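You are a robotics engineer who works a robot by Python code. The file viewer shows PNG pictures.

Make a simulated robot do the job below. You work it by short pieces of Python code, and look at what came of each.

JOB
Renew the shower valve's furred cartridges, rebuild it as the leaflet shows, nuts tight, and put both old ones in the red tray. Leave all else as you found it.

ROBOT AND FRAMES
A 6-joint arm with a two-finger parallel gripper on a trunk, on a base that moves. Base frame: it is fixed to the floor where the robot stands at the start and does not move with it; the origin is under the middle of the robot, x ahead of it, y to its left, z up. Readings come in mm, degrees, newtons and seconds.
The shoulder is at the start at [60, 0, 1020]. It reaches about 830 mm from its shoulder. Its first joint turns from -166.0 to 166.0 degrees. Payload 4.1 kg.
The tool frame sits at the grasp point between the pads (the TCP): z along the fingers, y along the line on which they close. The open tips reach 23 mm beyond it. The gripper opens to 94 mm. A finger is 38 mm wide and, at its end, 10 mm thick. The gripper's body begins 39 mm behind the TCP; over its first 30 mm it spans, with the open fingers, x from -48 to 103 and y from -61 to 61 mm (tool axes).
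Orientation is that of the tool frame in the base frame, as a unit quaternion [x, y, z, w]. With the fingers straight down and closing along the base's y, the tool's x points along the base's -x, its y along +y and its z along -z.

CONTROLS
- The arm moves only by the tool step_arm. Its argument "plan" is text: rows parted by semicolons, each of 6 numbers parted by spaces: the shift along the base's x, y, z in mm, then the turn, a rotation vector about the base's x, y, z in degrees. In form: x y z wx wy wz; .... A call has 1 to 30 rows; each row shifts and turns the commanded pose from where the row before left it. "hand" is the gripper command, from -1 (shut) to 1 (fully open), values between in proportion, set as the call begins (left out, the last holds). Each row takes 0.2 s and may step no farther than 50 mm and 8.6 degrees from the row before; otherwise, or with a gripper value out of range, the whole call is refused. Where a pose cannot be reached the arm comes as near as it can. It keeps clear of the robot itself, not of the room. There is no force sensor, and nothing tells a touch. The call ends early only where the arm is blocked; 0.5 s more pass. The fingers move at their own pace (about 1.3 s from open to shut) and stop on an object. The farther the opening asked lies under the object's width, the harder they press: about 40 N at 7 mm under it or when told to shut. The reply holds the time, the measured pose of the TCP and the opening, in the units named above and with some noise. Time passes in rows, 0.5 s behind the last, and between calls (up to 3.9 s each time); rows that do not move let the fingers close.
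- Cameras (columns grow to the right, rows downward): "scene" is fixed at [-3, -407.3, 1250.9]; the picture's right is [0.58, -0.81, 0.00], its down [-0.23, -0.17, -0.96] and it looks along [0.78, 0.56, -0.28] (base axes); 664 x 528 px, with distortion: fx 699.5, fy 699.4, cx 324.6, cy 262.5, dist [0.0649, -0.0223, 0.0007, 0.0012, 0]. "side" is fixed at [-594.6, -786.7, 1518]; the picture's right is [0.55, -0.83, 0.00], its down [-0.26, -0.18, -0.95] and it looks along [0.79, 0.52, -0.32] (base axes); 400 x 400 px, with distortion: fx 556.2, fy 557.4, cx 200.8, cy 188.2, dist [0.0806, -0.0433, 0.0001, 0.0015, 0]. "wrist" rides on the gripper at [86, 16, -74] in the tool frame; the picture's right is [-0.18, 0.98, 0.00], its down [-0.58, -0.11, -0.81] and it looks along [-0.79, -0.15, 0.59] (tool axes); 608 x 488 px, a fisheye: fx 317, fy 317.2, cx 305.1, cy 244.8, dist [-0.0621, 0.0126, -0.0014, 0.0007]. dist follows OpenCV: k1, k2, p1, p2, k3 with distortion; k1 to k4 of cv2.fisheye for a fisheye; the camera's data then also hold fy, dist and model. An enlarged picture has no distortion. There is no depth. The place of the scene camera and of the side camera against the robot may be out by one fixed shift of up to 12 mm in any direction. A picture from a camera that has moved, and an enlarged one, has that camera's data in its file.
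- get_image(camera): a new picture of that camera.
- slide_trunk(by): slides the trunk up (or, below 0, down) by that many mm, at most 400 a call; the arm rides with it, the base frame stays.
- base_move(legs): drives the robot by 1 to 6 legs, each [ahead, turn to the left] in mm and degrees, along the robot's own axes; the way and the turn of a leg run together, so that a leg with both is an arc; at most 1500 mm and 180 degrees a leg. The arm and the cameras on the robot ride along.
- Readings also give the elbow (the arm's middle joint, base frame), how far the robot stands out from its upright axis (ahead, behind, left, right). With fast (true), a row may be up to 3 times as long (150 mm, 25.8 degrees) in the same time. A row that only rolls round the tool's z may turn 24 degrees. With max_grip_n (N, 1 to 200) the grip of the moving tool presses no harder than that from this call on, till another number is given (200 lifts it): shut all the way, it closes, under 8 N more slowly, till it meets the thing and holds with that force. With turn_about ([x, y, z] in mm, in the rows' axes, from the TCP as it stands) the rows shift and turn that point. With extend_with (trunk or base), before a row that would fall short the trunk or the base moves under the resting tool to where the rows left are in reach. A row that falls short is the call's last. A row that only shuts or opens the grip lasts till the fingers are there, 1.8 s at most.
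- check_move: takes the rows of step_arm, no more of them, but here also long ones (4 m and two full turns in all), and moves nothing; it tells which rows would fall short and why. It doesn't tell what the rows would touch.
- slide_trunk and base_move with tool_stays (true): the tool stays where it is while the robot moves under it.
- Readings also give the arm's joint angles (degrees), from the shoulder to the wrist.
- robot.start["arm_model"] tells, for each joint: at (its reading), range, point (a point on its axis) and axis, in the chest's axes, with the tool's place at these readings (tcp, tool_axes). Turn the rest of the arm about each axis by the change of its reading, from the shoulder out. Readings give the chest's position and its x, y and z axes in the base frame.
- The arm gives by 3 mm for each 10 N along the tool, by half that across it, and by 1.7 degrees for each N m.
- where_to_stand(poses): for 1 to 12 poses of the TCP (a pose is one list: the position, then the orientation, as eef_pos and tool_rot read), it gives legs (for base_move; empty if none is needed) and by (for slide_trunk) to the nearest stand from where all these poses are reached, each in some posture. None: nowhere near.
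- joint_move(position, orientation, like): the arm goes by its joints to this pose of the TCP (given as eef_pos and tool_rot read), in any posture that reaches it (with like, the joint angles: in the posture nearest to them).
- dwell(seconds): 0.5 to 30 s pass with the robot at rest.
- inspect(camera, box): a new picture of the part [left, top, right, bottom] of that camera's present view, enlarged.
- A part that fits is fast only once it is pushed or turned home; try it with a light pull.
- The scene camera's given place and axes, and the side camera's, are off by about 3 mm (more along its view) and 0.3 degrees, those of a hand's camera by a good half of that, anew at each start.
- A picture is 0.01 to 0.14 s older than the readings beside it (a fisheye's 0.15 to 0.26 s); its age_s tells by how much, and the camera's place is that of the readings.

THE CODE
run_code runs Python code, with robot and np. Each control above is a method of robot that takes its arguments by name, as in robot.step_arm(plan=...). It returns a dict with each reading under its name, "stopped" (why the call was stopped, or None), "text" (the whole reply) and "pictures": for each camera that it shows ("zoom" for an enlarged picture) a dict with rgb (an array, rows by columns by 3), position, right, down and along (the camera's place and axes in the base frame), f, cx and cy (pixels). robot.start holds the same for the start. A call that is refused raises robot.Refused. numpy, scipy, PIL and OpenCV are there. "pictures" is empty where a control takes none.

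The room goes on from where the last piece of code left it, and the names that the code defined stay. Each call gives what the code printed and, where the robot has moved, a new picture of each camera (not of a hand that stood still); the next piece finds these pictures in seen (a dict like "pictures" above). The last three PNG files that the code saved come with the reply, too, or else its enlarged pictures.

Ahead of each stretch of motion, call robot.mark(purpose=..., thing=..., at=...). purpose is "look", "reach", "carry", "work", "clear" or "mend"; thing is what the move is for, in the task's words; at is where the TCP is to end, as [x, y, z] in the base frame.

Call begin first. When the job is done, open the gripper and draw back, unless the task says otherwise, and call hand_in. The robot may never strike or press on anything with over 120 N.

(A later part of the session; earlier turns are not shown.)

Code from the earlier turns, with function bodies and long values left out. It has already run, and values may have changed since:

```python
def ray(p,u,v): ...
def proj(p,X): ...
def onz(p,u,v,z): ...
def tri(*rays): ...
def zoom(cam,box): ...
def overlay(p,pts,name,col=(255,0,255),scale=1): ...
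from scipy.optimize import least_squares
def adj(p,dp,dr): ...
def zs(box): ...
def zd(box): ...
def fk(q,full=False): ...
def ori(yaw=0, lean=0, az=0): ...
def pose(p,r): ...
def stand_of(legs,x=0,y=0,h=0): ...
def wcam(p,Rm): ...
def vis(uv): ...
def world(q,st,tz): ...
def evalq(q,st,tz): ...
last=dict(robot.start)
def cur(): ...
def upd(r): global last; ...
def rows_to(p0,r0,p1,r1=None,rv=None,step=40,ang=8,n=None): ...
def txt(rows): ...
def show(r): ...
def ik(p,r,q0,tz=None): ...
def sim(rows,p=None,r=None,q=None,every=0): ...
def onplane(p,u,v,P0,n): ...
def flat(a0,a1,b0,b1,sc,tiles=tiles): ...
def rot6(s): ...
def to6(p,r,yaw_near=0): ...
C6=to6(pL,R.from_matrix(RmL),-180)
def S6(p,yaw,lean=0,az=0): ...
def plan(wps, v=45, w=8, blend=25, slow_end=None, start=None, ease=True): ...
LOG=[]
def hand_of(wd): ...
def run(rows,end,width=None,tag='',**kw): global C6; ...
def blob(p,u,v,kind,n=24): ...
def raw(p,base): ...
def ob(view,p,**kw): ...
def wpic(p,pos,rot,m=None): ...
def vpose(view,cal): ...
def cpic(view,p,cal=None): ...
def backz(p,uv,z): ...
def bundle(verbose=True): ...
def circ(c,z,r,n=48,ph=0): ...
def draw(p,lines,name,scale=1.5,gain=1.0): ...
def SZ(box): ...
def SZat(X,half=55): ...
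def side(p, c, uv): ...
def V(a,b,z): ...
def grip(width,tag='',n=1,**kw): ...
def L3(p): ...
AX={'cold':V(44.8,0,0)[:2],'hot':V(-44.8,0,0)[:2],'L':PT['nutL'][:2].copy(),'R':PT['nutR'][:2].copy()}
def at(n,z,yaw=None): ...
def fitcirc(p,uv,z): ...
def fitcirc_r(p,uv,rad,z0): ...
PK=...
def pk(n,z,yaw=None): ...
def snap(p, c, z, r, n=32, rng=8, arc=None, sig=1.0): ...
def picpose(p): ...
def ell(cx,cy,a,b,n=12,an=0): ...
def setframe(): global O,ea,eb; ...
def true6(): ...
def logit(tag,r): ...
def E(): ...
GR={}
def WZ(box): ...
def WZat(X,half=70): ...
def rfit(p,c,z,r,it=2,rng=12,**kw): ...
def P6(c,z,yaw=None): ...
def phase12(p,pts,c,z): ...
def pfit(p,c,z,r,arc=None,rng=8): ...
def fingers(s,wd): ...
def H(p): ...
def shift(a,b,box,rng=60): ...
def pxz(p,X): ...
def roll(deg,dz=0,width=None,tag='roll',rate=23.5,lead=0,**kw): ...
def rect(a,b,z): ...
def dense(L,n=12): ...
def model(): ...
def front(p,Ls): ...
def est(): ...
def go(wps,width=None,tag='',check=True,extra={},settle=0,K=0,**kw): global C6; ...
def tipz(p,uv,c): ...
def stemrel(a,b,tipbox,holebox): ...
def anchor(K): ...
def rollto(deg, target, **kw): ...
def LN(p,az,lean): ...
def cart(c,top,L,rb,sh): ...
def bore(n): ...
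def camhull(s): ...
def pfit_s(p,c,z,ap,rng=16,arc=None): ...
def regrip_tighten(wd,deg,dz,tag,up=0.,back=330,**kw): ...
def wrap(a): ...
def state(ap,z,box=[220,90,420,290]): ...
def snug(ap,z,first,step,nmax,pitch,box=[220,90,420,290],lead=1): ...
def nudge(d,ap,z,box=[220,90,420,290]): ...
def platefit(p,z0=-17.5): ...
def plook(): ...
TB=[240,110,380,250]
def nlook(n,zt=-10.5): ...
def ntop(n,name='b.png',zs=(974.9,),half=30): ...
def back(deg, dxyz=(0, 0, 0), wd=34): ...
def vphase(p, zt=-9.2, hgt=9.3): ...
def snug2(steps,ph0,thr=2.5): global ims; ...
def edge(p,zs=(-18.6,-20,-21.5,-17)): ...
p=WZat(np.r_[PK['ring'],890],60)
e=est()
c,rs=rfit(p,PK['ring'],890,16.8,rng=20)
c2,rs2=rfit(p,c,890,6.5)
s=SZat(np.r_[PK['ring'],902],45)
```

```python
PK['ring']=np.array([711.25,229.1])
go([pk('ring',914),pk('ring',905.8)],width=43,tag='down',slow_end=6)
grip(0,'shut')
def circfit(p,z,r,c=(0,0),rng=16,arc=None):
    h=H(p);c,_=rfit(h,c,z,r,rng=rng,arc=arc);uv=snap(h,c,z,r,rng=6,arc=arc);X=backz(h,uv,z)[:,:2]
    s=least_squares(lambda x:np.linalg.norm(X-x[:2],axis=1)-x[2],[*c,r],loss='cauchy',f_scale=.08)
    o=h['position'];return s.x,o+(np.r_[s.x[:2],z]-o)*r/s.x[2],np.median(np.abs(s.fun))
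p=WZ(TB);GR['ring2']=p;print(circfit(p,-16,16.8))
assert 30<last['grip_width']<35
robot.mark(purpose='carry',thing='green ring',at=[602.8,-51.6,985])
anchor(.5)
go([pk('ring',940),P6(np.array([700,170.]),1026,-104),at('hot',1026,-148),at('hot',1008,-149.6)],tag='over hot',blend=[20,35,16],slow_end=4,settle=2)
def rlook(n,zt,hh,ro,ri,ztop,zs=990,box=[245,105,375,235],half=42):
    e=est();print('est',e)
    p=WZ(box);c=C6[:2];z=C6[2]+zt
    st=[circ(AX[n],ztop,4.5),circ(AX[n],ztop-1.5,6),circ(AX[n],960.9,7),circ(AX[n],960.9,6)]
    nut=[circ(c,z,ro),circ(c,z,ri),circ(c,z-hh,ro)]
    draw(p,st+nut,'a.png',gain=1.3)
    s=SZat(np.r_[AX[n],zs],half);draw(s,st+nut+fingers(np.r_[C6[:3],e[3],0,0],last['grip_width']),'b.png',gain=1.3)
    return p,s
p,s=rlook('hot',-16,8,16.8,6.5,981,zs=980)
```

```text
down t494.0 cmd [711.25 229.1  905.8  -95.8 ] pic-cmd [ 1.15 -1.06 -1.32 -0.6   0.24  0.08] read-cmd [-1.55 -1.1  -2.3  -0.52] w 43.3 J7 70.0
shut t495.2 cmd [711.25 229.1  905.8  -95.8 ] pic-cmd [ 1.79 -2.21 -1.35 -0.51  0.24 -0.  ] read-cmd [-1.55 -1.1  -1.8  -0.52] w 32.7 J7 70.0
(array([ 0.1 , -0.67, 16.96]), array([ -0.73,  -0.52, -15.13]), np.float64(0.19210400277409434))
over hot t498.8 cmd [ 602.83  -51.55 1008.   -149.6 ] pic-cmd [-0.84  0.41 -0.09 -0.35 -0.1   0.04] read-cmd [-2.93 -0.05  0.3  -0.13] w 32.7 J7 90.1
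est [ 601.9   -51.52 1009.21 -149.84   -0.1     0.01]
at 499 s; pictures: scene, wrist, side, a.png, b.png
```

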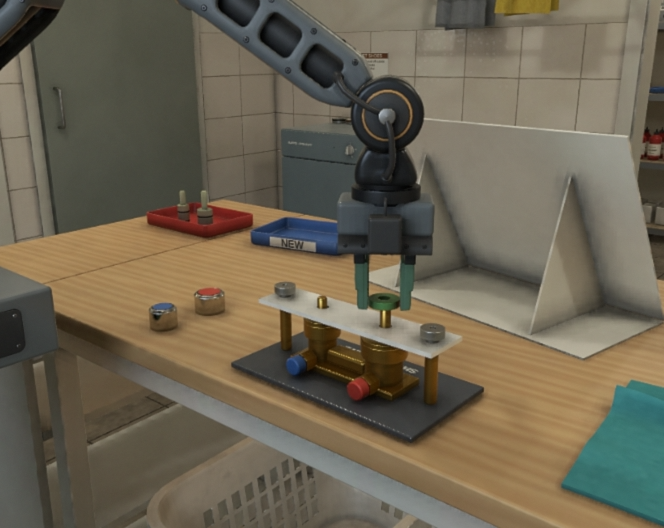

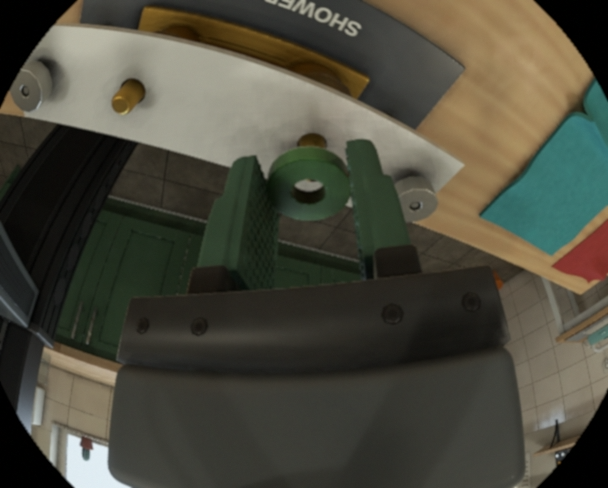

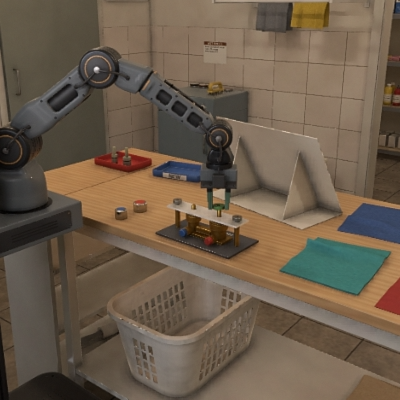

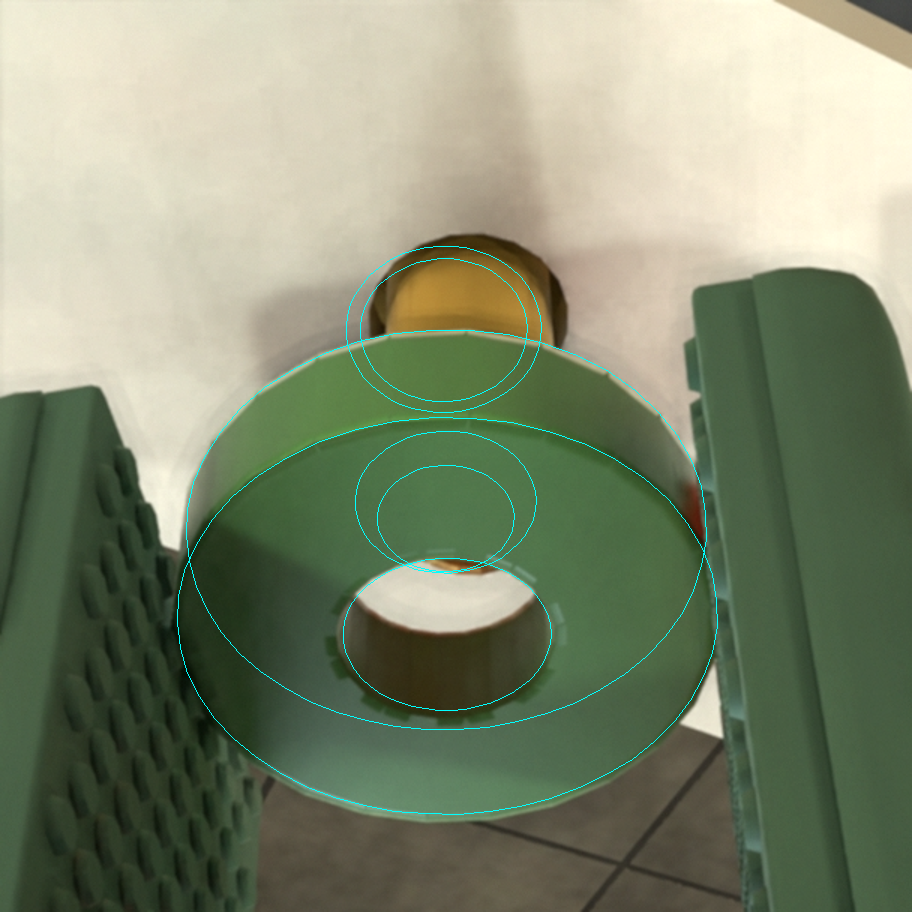

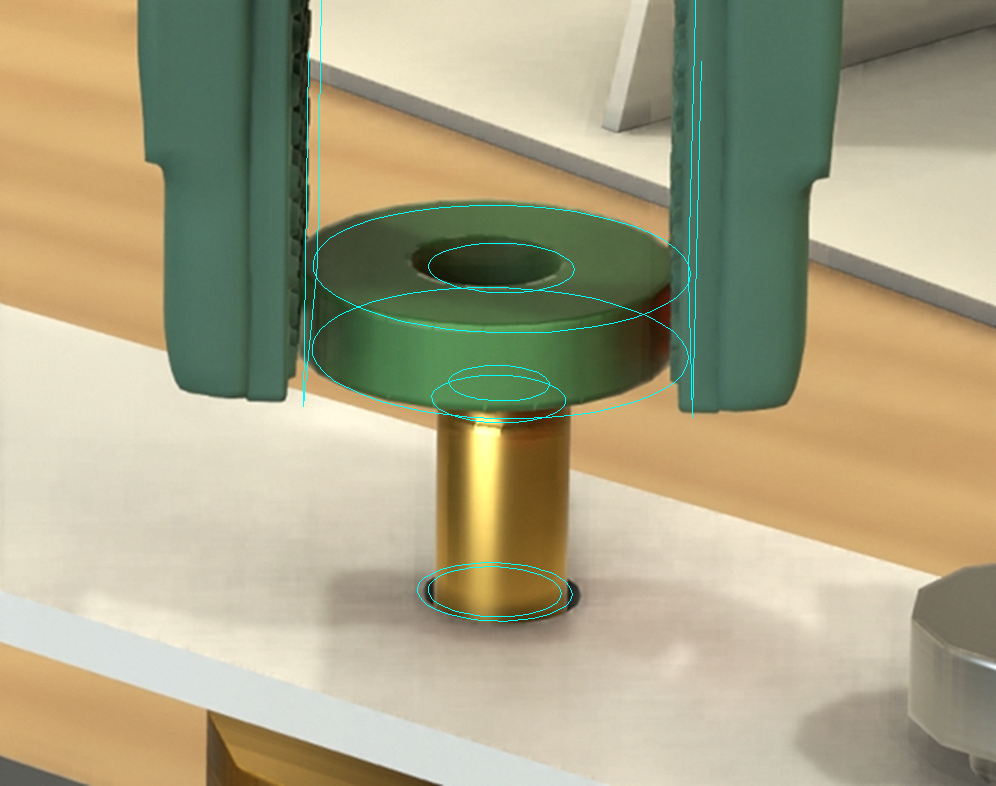

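```python
C6[:3]+=[-1.12,1.32,0.9]
go([at('hot',1007,-149.6),at('hot',984.0,-149.6)],tag='ring down',v=8,blend=1,slow_end=3,settle=2)
p,s=rlook('hot',-15.3,8,16.8,6.5,981,zs=975)
```

```text
ring down t500.1 cmd [ 602.83  -51.55  984.   -149.6 ] pic-cmd [ 1.22 -1.37  1.15 -0.24 -0.19 -0.03] read-cmd [-1.93 -0.85 -0.9  -0.13] w 32.7 J7 90.2
est [ 603.42  -52.81  985.22 -149.78   -0.16    0.02]
at 500 s; pictures: scene, wrist, side, a.png, b.png
```

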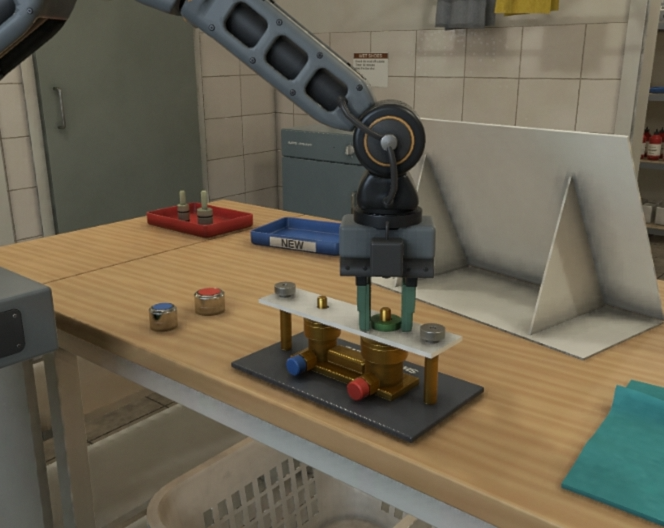

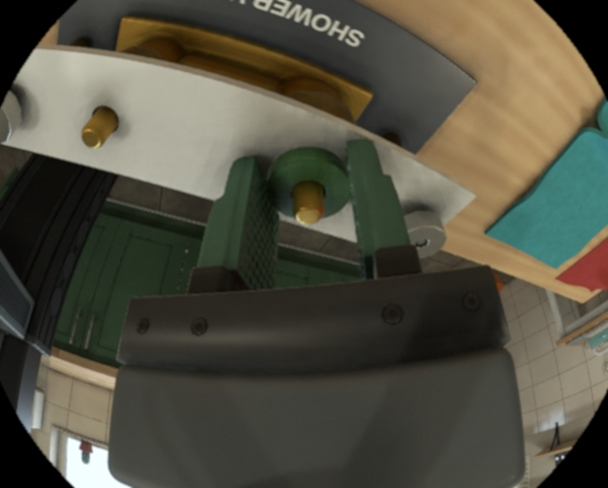

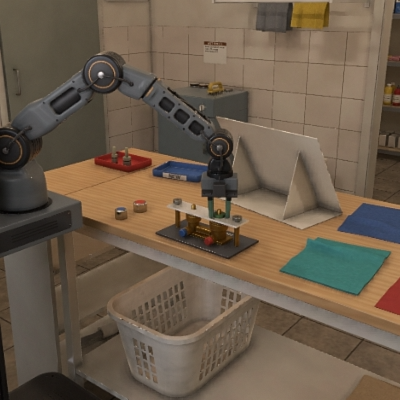

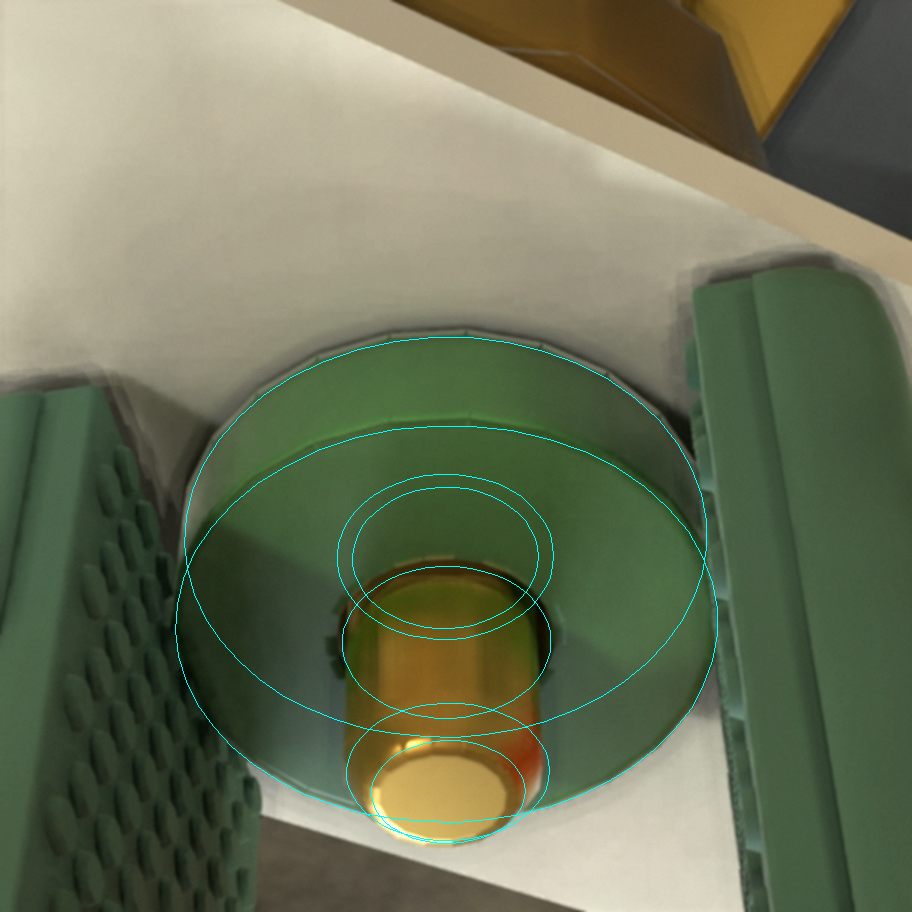

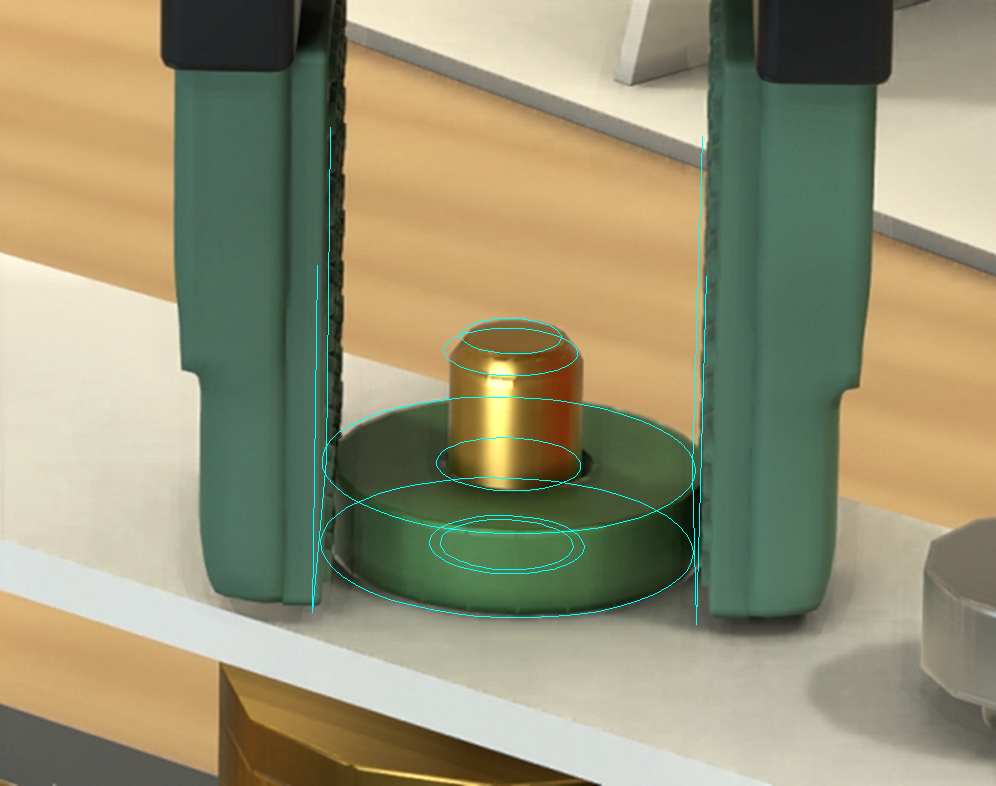

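```python
for l in LOG:
    if l['t']<60: print(l['tag'],l['t'],np.round(l['cmd'][:4],1),np.round(l['cam'][:4]-l['cmd'][:4],1),np.round(l['meas'][:3]-l['cmd'][:3],1),l['w'],l['J'][-1])
robot.mark(purpose='clear',thing='green ring',at=[602.8,-51.6,1018])
grip(44,'open')
anchor(.5)
robot.mark(purpose='reach',thing='red knob',at=[677.5,287,909])
go([P6(C6[:2],1022,-149.6),P6(np.array([660,190.]),1022,-108),pk('red',995,-98),pk('red',946,-95.8)],width=58,tag='pre red',blend=[14,40,30],slow_end=6,settle=2)
p=WZat(np.r_[PK['red'],906],75);e=est();print(e)
c,rs=rfit(p,PK['red'],911.5,15.9,rng=20);print(c,rs)
kn=lambda c,z,r,rd:[circ(c,z,rd),circ(c,z-3.5,r),circ(c,z-29.5,r)]
draw(p,kn(c,911.5,21.75,15.9)+fingers(C6,last['grip_width']),'a.png',gain=1.3)
s=SZat(np.r_[PK['red'],912],50)
draw(s,kn(c,911.5,21.75,15.9)+fingers(np.r_[C6[:3],e[3],0,0],last['grip_width']),'b.png',gain=1.3)
```

```text
Traceback (most recent call last):
  File "code123", line 2, in <module>
    if l['t']<60: print(l['tag'],l['t'],np.round(l['cmd'][:4],1),np.round(l['cam'][:4]-l['cmd'][:4],1),np.round(l['meas'][:3]-l['cmd'][:3],1),l['w'],l['J'][-1])
                                                                          ~~~~~~~~~~~~^~~~~~~~~~~~~
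ValueError: operands could not be broadcast together with shapes (3,) (4,)
at 500 s; pictures: none, as the robot has not moved
```

```python
for l in LOG:
    if l['t']<60: print(l['tag'],l['t'],np.round(l['cmd'][:4],1),np.round(l['cam'][:3]-l['cmd'][:3],1),np.round(l['meas'][:3]-l['cmd'][:3],1),l['w'],l['J'][-1])
robot.mark(purpose='clear',thing='green ring',at=[602.8,-51.6,1018])
grip(44,'open')
anchor(.5)
robot.mark(purpose='reach',thing='red knob',at=[677.5,287,909])
go([P6(C6[:2],1022,-149.6),P6(np.array([660,190.]),1022,-108),pk('red',995,-98),pk('red',946,-95.8)],width=58,tag='pre red',blend=[14,40,30],slow_end=6,settle=2)
p=WZat(np.r_[PK['red'],906],75);e=est();print(e)
c,rs=rfit(p,PK['red'],911.5,15.9,rng=20);print(c,rs)
kn=lambda c,z,r,rd:[circ(c,z,rd),circ(c,z-3.5,r),circ(c,z-29.5,r)]
draw(p,kn(c,911.5,21.75,15.9)+fingers(C6,last['grip_width']),'a.png',gain=1.3)
s=SZat(np.r_[PK['red'],912],50)
draw(s,kn(c,911.5,21.75,15.9)+fingers(np.r_[C6[:3],e[3],0,0],last['grip_width']),'b.png',gain=1.3)
```

```text
pre blue 24.3 [ 608.   36. 1045.  -96.] [1.9 0.4 3.3] [-0.5 -0.5  1. ] 62.3 42.5
down 25.5 [609.7  37.7 987.  -95.8] [2.7 0.4 2.1] [ 1.  -1.6  0.8] 62.3 42.4
shut 27.6 [609.7  37.7 987.  -95.8] [3.5 0.1 3.6] [ 1.2 -0.3  0.5] 37.2 42.5
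pull 29.8 [ 609.7   37.7 1015.   -95.8] [ 2.2 -0.1  1.2] [ 0.3  0.1 -0.5] 37.2 42.4
park 32.9 [595.7 295.7 909.  -95.8] [1.8 0.2 1.3] [1.3 1.2 1.2] 37.2 72.2
open 33.7 [595.7 295.7 909.  -95.8] [2.  0.2 1.4] [1.3 1.2 1.4] 60.0 72.2
pre red 36.7 [ 600.7  -51.4 1030.   -95.8] [0.6 0.  2.4] [-0.6 -1.9  1.9] 60.0 35.8
down 37.8 [603.4 -51.8 997.  -95.8] [-0.7 -0.7 -0.7] [-3.3 -0.9 -2.8] 60.0 35.8
shut 39.3 [603.4 -51.8 997.  -95.8] [-0.6 -0.6 -1. ] [-3.1 -0.8 -3. ] 43.0 35.8
pull 40.8 [ 603.4  -51.8 1025.   -95.8] [ 0.   0.4 -0.7] [-2.  -0.8 -1.3] 43.0 35.9
park 44.4 [677.5 286.9 906.  -95.8] [1.3 1.2 3.1] [-0.8 -0.   1.8] 43.0 75.7
open 45.2 [677.5 286.9 906.  -95.8] [ 0.7  0.2 -1.8] [-0.9  1.8 -3.3] 57.9 75.7
pre ring 48.4 [ 602.2  -51.9 1015.   -95.8] [-0.8  2.4  0.1] [-1.7  0.2 -2. ] 57.9 35.7
down 49.5 [603.1 -53.  985.2 -95.8] [-0.2  1.7 -1.6] [-1.8 -0.  -2. ] 46.1 36.3
shut 50.4 [603.1 -53.  985.2 -95.8] [-0.1  1.5 -1.1] [-1.8 -0.1 -1.5] 32.8 36.3
pull 51.8 [ 603.1  -53.  1018.   -95.8] [ 0.4  0.7 -0.3] [-2.7  0.3 -1.1] 32.8 36.3
park 54.9 [711.6 228.1 904.6 -95.8] [0.8 0.4 1.5] [-1.1  1.1  0. ] 32.8 70.1
open 55.7 [711.6 228.1 904.6 -95.8] [-0.2  0.9 -1.7] [-0.9  1.1 -2.4] 43.5 70.2
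pre L 59.3 [ 617.6   96.8 1012.  -201. ] [ 0.6  0.4 -0.2] [-1.8  0.1 -2.8] 39.8 152.7
open t500.9 cmd [ 602.83  -51.55  984.   -149.6 ] pic-cmd [ 2.42 -1.32  0.2  -0.3  -0.14  0.09] read-cmd [-0.63 -0.75 -1.2  -0.13] w 43.7 J7 90.3
pre red t504.4 cmd [677.49 286.95 946.   -95.8 ] pic-cmd [ 0.7   0.88  0.5  -0.16 -0.08 -0.03] read-cmd [-1.09 -0.45 -2.   -0.2 ] w 57.6 J7 76.2
[678.25 287.01 946.35 -95.98  -0.12  -0.01]
[677.56 287.2 ] 0.10017787256488742
at 504 s; pictures: scene, wrist, side, a.png, b.png
```

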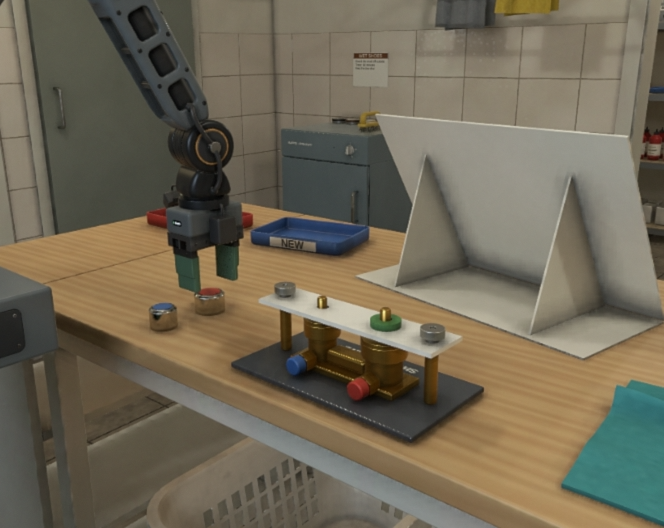

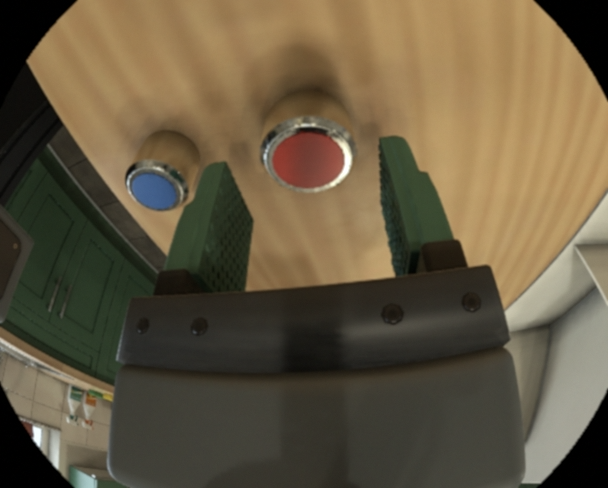

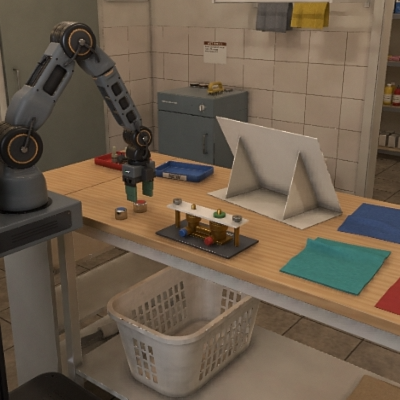

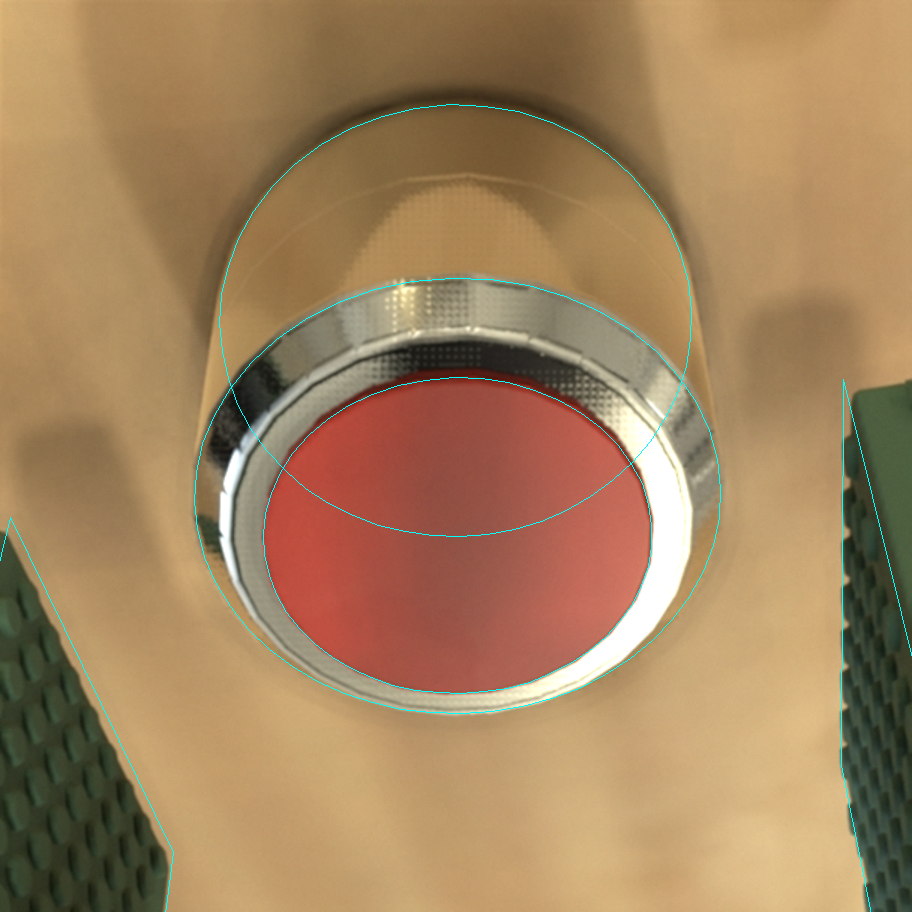

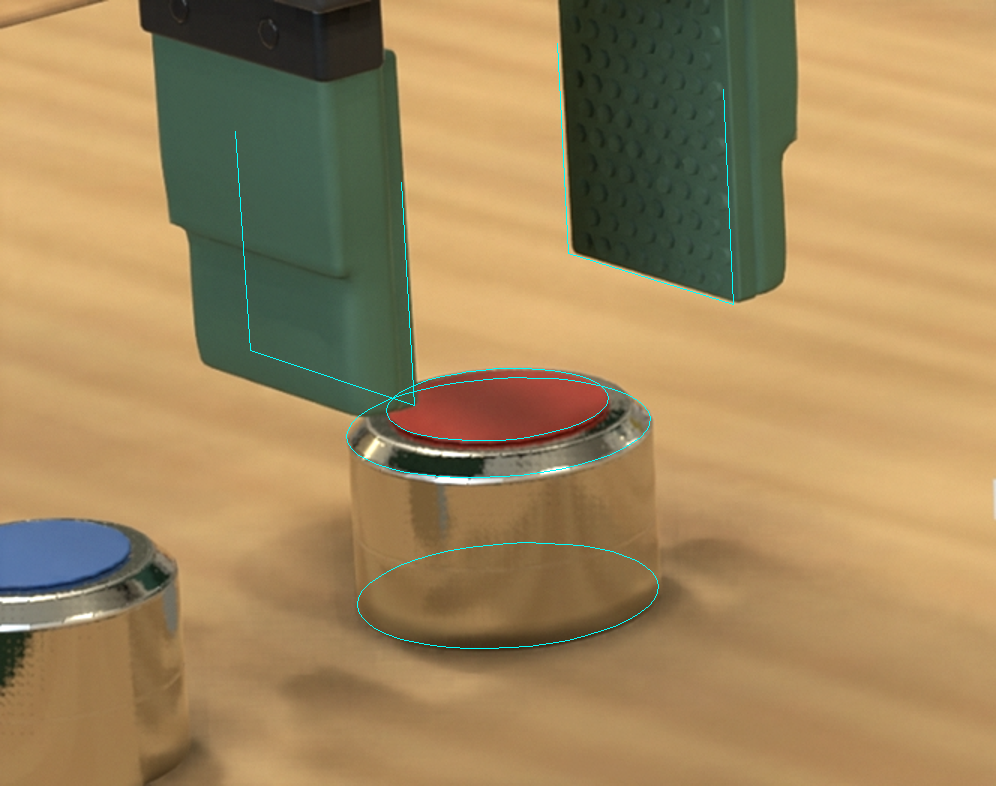

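```python
PK['red']=np.array([677.6,287.2])
go([pk('red',920),pk('red',909)],width=54,tag='down',slow_end=6)
grip(0,'shut')
KB=[220,110,400,290]
p=WZ(KB);GR['red2']=p;print(circfit(p,2.5,15.9))
assert 40<last['grip_width']<46
robot.mark(purpose='carry',thing='red knob',at=[602.8,-51.6,996])
AX['hot']=np.array([603.05,-51.93])
go([pk('red',945),P6(np.array([668,215.]),1030,-104),at('hot',1030,-148),at('hot',1011,-149.6)],tag='over hot',blend=[20,35,16],slow_end=4,settle=2)
def klook(n,zt,ro,rd,ztop,zs=985,ring=True):
    e=est();print('est',e)
    p=WZ([215,80,405,270]);c=C6[:2];z=C6[2]+zt
    st=[circ(AX[n],ztop-1.5,6),circ(AX[n],960.9,7)]+([circ(AX[n],968.9,16.8),circ(AX[n],960.9,16.8)] if ring else [])
    k=kn(c,z,ro,rd)
    draw(p,st+k,'a.png',gain=1.3)
    s=SZat(np.r_[AX[n],zs],48);draw(s,st+k+fingers(np.r_[C6[:3],e[3],0,0],last['grip_width']),'b.png',gain=1.3)
    return p,s
p,s=klook('hot',2.5,21.75,15.9,981,zs=988);print(circfit(WZ(KB),2.5,15.9))
```

```text
down t505.5 cmd [677.6 287.2 909.  -95.8] pic-cmd [ 0.21  0.6  -0.37 -0.12 -0.09  0.  ] read-cmd [-1.2  0.4 -0.6 -0.2] w 53.8 J7 76.3
shut t506.8 cmd [677.6 287.2 909.  -95.8] pic-cmd [ 0.15  0.68 -0.16 -0.11 -0.1  -0.01] read-cmd [-1.3  0.4 -0.4 -0.2] w 43.0 J7 76.3
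(array([-0.55, -0.08, 16.18]), array([-2.05,  0.19,  3.76]), np.float64(0.13942080821663083))
over hot t510.5 cmd [ 603.05  -51.93 1011.   -149.6 ] pic-cmd [-0.26 -1.69 -1.15 -0.38  0.19  0.03] read-cmd [-1.95 -1.17 -1.1  -0.27] w 43.0 J7 90.2
est [ 602.9   -53.51 1010.97 -149.93    0.25    0.11]
(array([ 0.25, -0.04, 15.83]), array([ 0.61, -0.11,  2.2 ]), np.float64(0.1491388659387427))
at 511 s; pictures: scene, wrist, side, a.png, b.png
```

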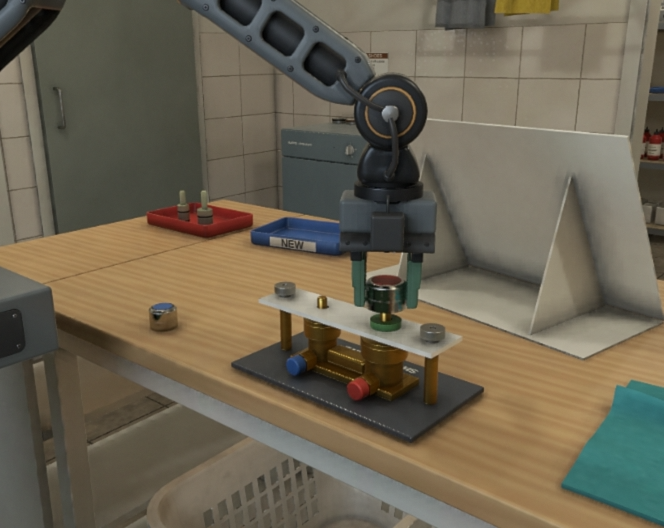

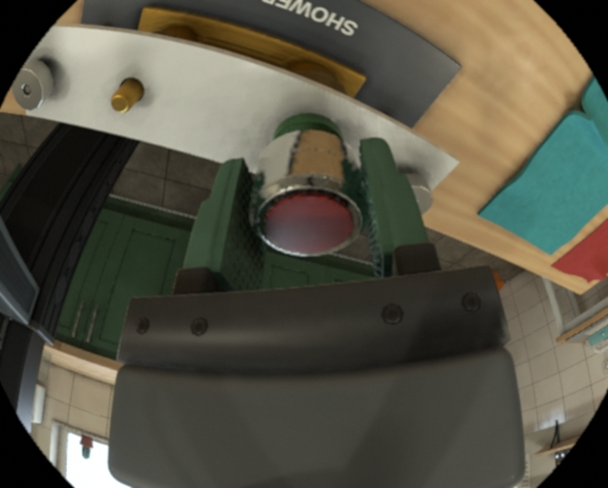

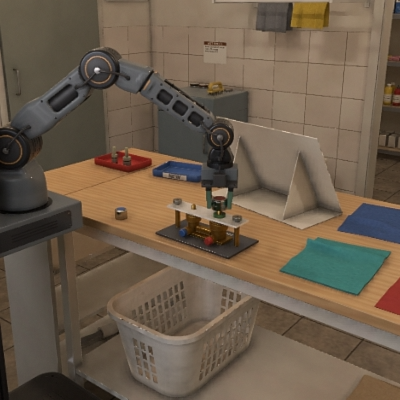

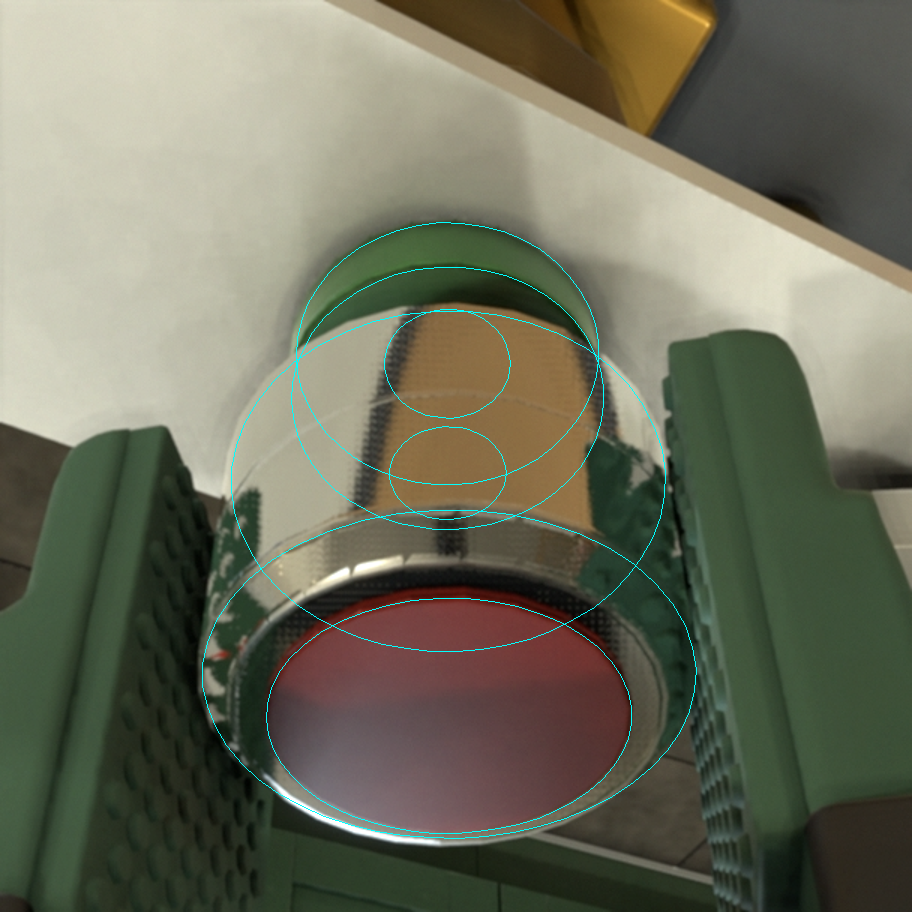

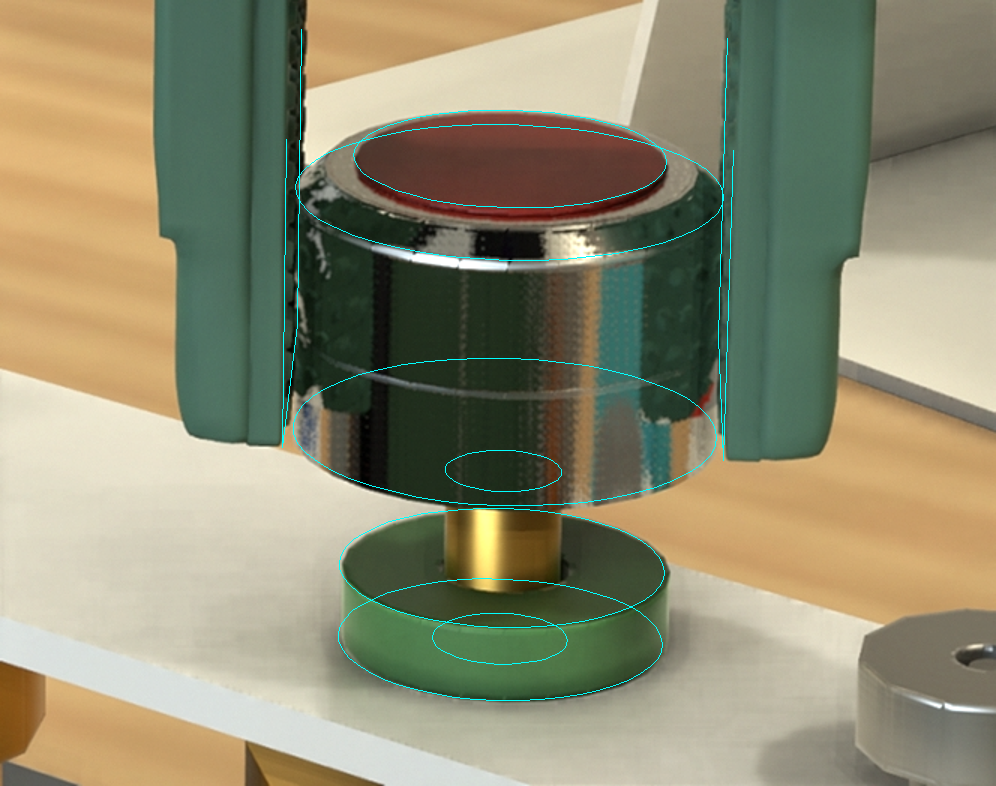

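```python
robot.mark(purpose='work',thing='red knob',at=[603.0,-51.9,996.5])
go([at('hot',992,-149.6)],tag='press',v=7,slow_end=3,settle=2)
print(est())
def kside(n,top,ro,rd,name='b.png',ring=True,zs=982):
    st=[circ(AX[n],960.9,7)]*0+([circ(AX[n],960.9,16.8)] if ring else [])
    s=SZat(np.r_[AX[n],zs],48);draw(s,st+kn(AX[n],top,ro,rd),name,gain=1.3);return s
kA=kside('hot',999.2,21.9,15.9);print(circfit(WZ(KB),2.5,15.9))
```

```text
press t511.8 cmd [ 603.05  -51.93  992.   -149.6 ] pic-cmd [-0.3  -1.18  4.63 -0.24  0.04 -0.04] read-cmd [-2.55 -0.77  4.4  -0.27] w 43.0 J7 90.3
[ 602.57  -53.06  997.61 -149.86    0.05    0.11]
(array([ 0.29, -0.07, 15.87]), array([ 0.46, -0.1 ,  2.36]), np.float64(0.2594365916122827))
at 512 s; pictures: scene, wrist, side, b.png
```

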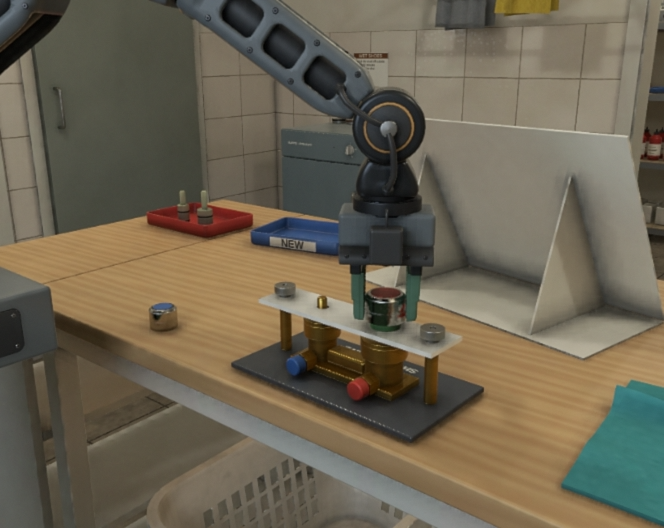

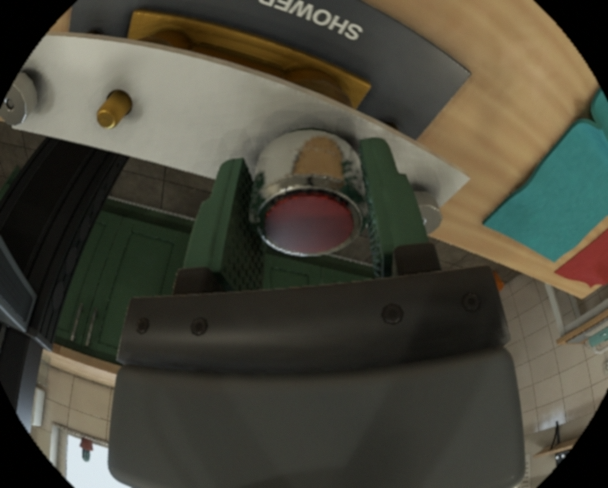

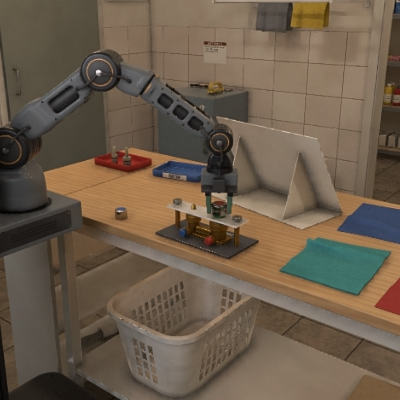

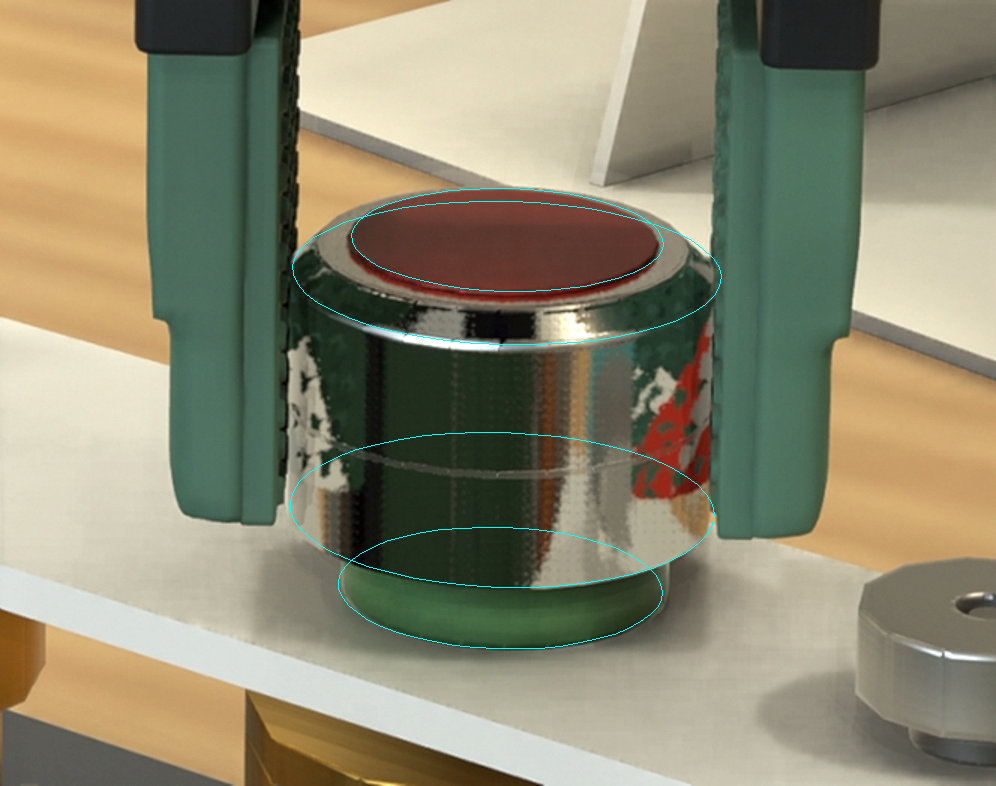

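```python
go([at('hot',998.8,-149.6)],tag='light pull',v=5,slow_end=3,settle=2)
print(est())
kB=kside('hot',999.2,21.9,15.9)
print('knob shift px',shift(kA,kB,[260,130,410,200],20),'finger',shift(kA,kB,[95,190,135,235],20),'scale px/mm ~6.1')
```

```text
light pull t512.7 cmd [ 603.05  -51.93  998.8  -149.6 ] pic-cmd [-0.26 -1.19 -2.11 -0.24  0.04  0.01] read-cmd [-2.45 -0.77 -2.4  -0.27] w 43.0 J7 90.3
[ 602.65  -53.06  997.65 -149.86    0.04    0.13]
knob shift px [ 0.14 -0.1   0.99] finger [ 0.02 -0.25  1.  ] scale px/mm ~6.1
at 513 s; pictures: scene, wrist, side, b.png
```

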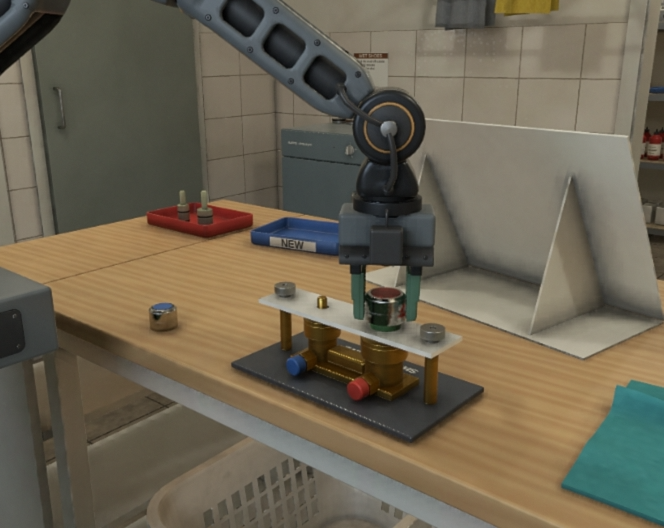

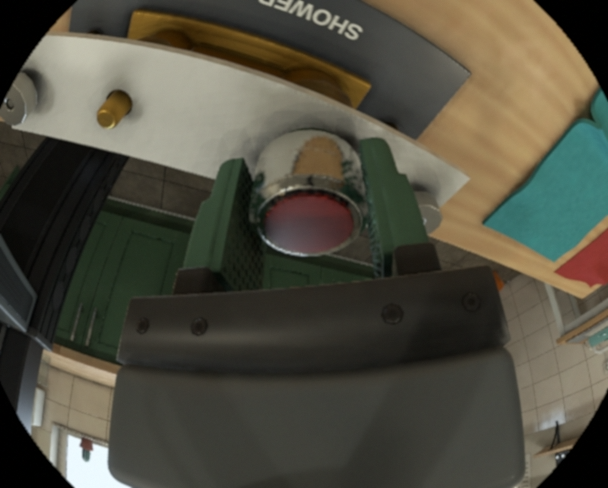

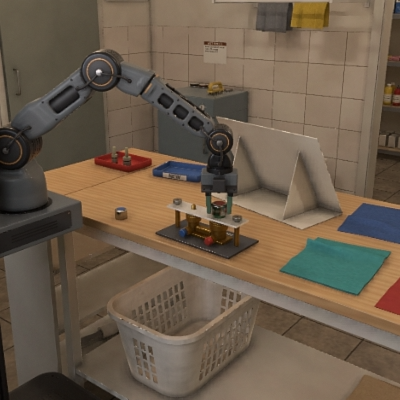

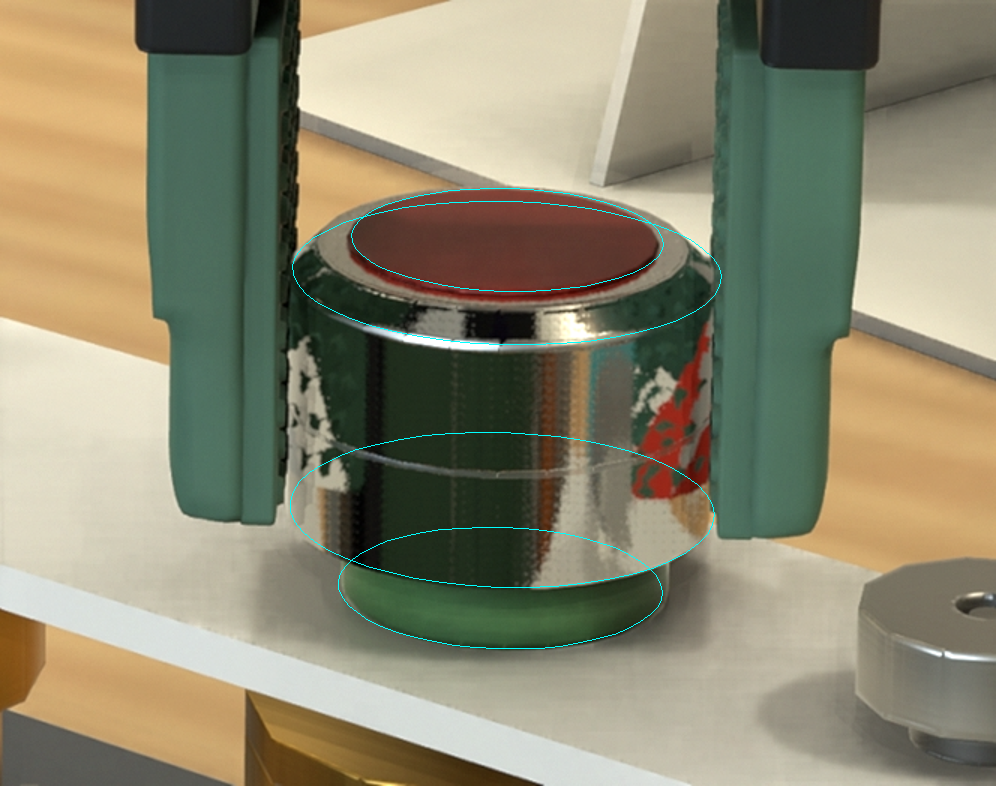

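```python
run([np.array([0,0,1.2,0,0,0]),np.zeros(6)],C6+[0,0,1.2,0,0,0],tag='light pull')
print(est())
kB=kside('hot',999.2,21.9,15.9)
print('knob shift px',shift(kA,kB,[260,130,410,200],30),'finger',shift(kA,kB,[95,190,135,235],30),'scale px/mm ~6.1')
```

```text
light pull t513.2 cmd [ 603.05  -51.93 1000.   -149.6 ] pic-cmd [-0.18 -1.17 -3.32 -0.27  0.1   0.09] read-cmd [-2.45 -0.77 -3.6  -0.27] w 43.0 J7 90.4
[ 602.69  -53.05  997.64 -149.87    0.08    0.17]
knob shift px [ 0.34 -0.1   0.99] finger [ 0.05 -0.74  1.  ] scale px/mm ~6.1
at 513 s; pictures: scene, wrist, side, b.png
```

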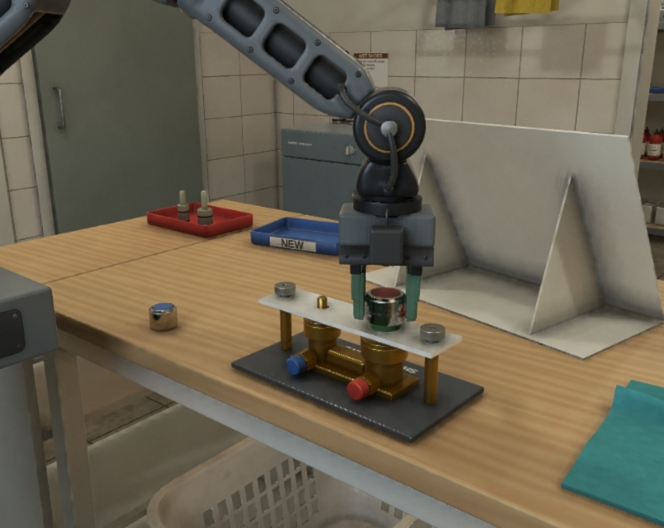

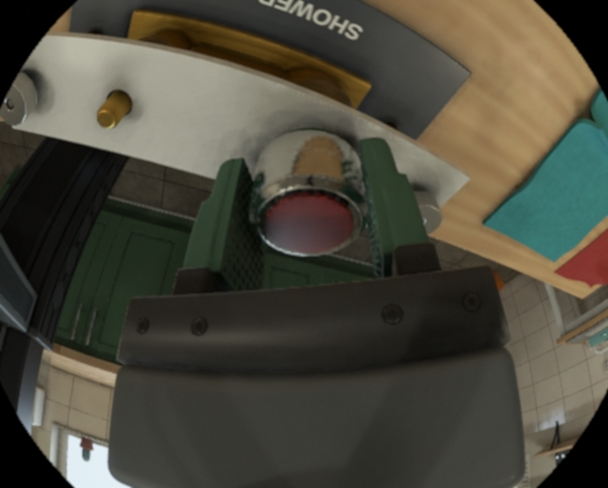

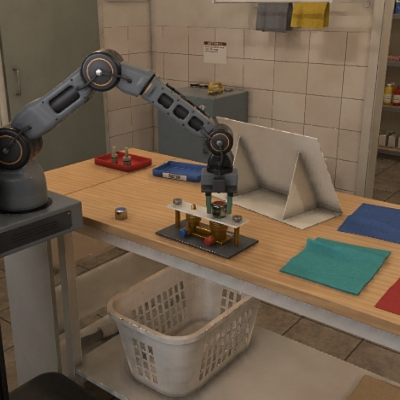

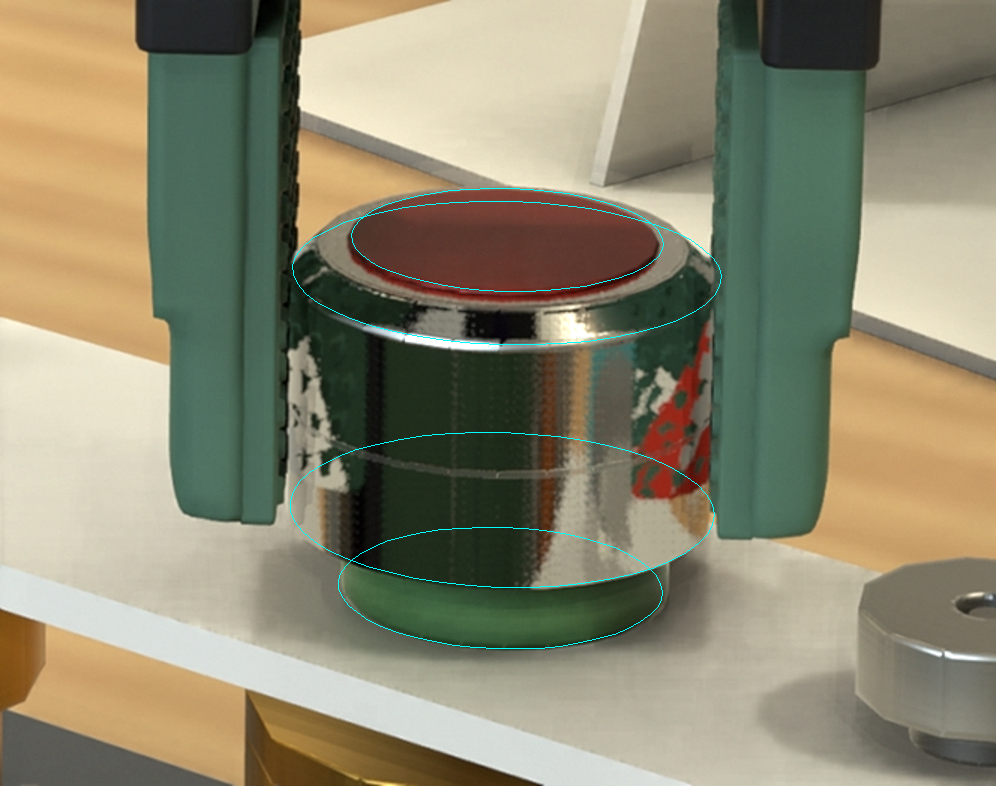

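```python
robot.mark(purpose='clear',thing='red knob',at=[603,-51.9,1035])
run([np.array([0,0,-1.5,0,0,0]),np.zeros(6)],C6+[0,0,-1.5,0,0,0],55,'open')
robot.mark(purpose='reach',thing='blue knob',at=[597.6,295.9,909])
go([P6(C6[:2],1040,-149.6),P6(np.array([600,190.]),1025,-108),pk('blue',995,-98),pk('blue',946,-95.8)],width=53,tag='pre blue',blend=[12,40,30],slow_end=6,settle=2)
p=WZat(np.r_[PK['blue'],906],75);e=est();print(e)
c,rs=rfit(p,PK['blue'],911.5,13,rng=20);print(c,rs)
draw(p,kn(c,911.5,19,13)+fingers(C6,last['grip_width']),'a.png',gain=1.3)
s=SZat(np.r_[PK['blue'],912],50)
draw(s,kn(c,911.5,19,13)+fingers(np.r_[C6[:3],e[3],0,0],last['grip_width']),'b.png',gain=1.3)
kC=kside('hot',999.2,21.9,15.9,'c.png');print(shift(kA,kC,[260,130,410,200],30))
```

```text
open t514.2 cmd [ 603.05  -51.93  998.5  -149.6 ] pic-cmd [ 2.46  0.16  0.61 -0.27 -0.03  0.13] read-cmd [-0.15 -1.27 -1.7  -0.27] w 54.8 J7 90.5
pre blue t517.6 cmd [597.58 295.88 946.   -95.8 ] pic-cmd [ 2.03 -0.33 -0.65 -0.45 -0.    0.1 ] read-cmd [-0.48 -1.38 -1.7  -0.52] w 52.9 J7 72.3
[599.3  294.87 945.92 -96.29   0.08   0.05]
[595.92 298.49] 0.05785528081393476
[ 2.8  -0.02  0.56]
at 518 s; pictures: scene, wrist, side, a.png, b.png, c.png
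```

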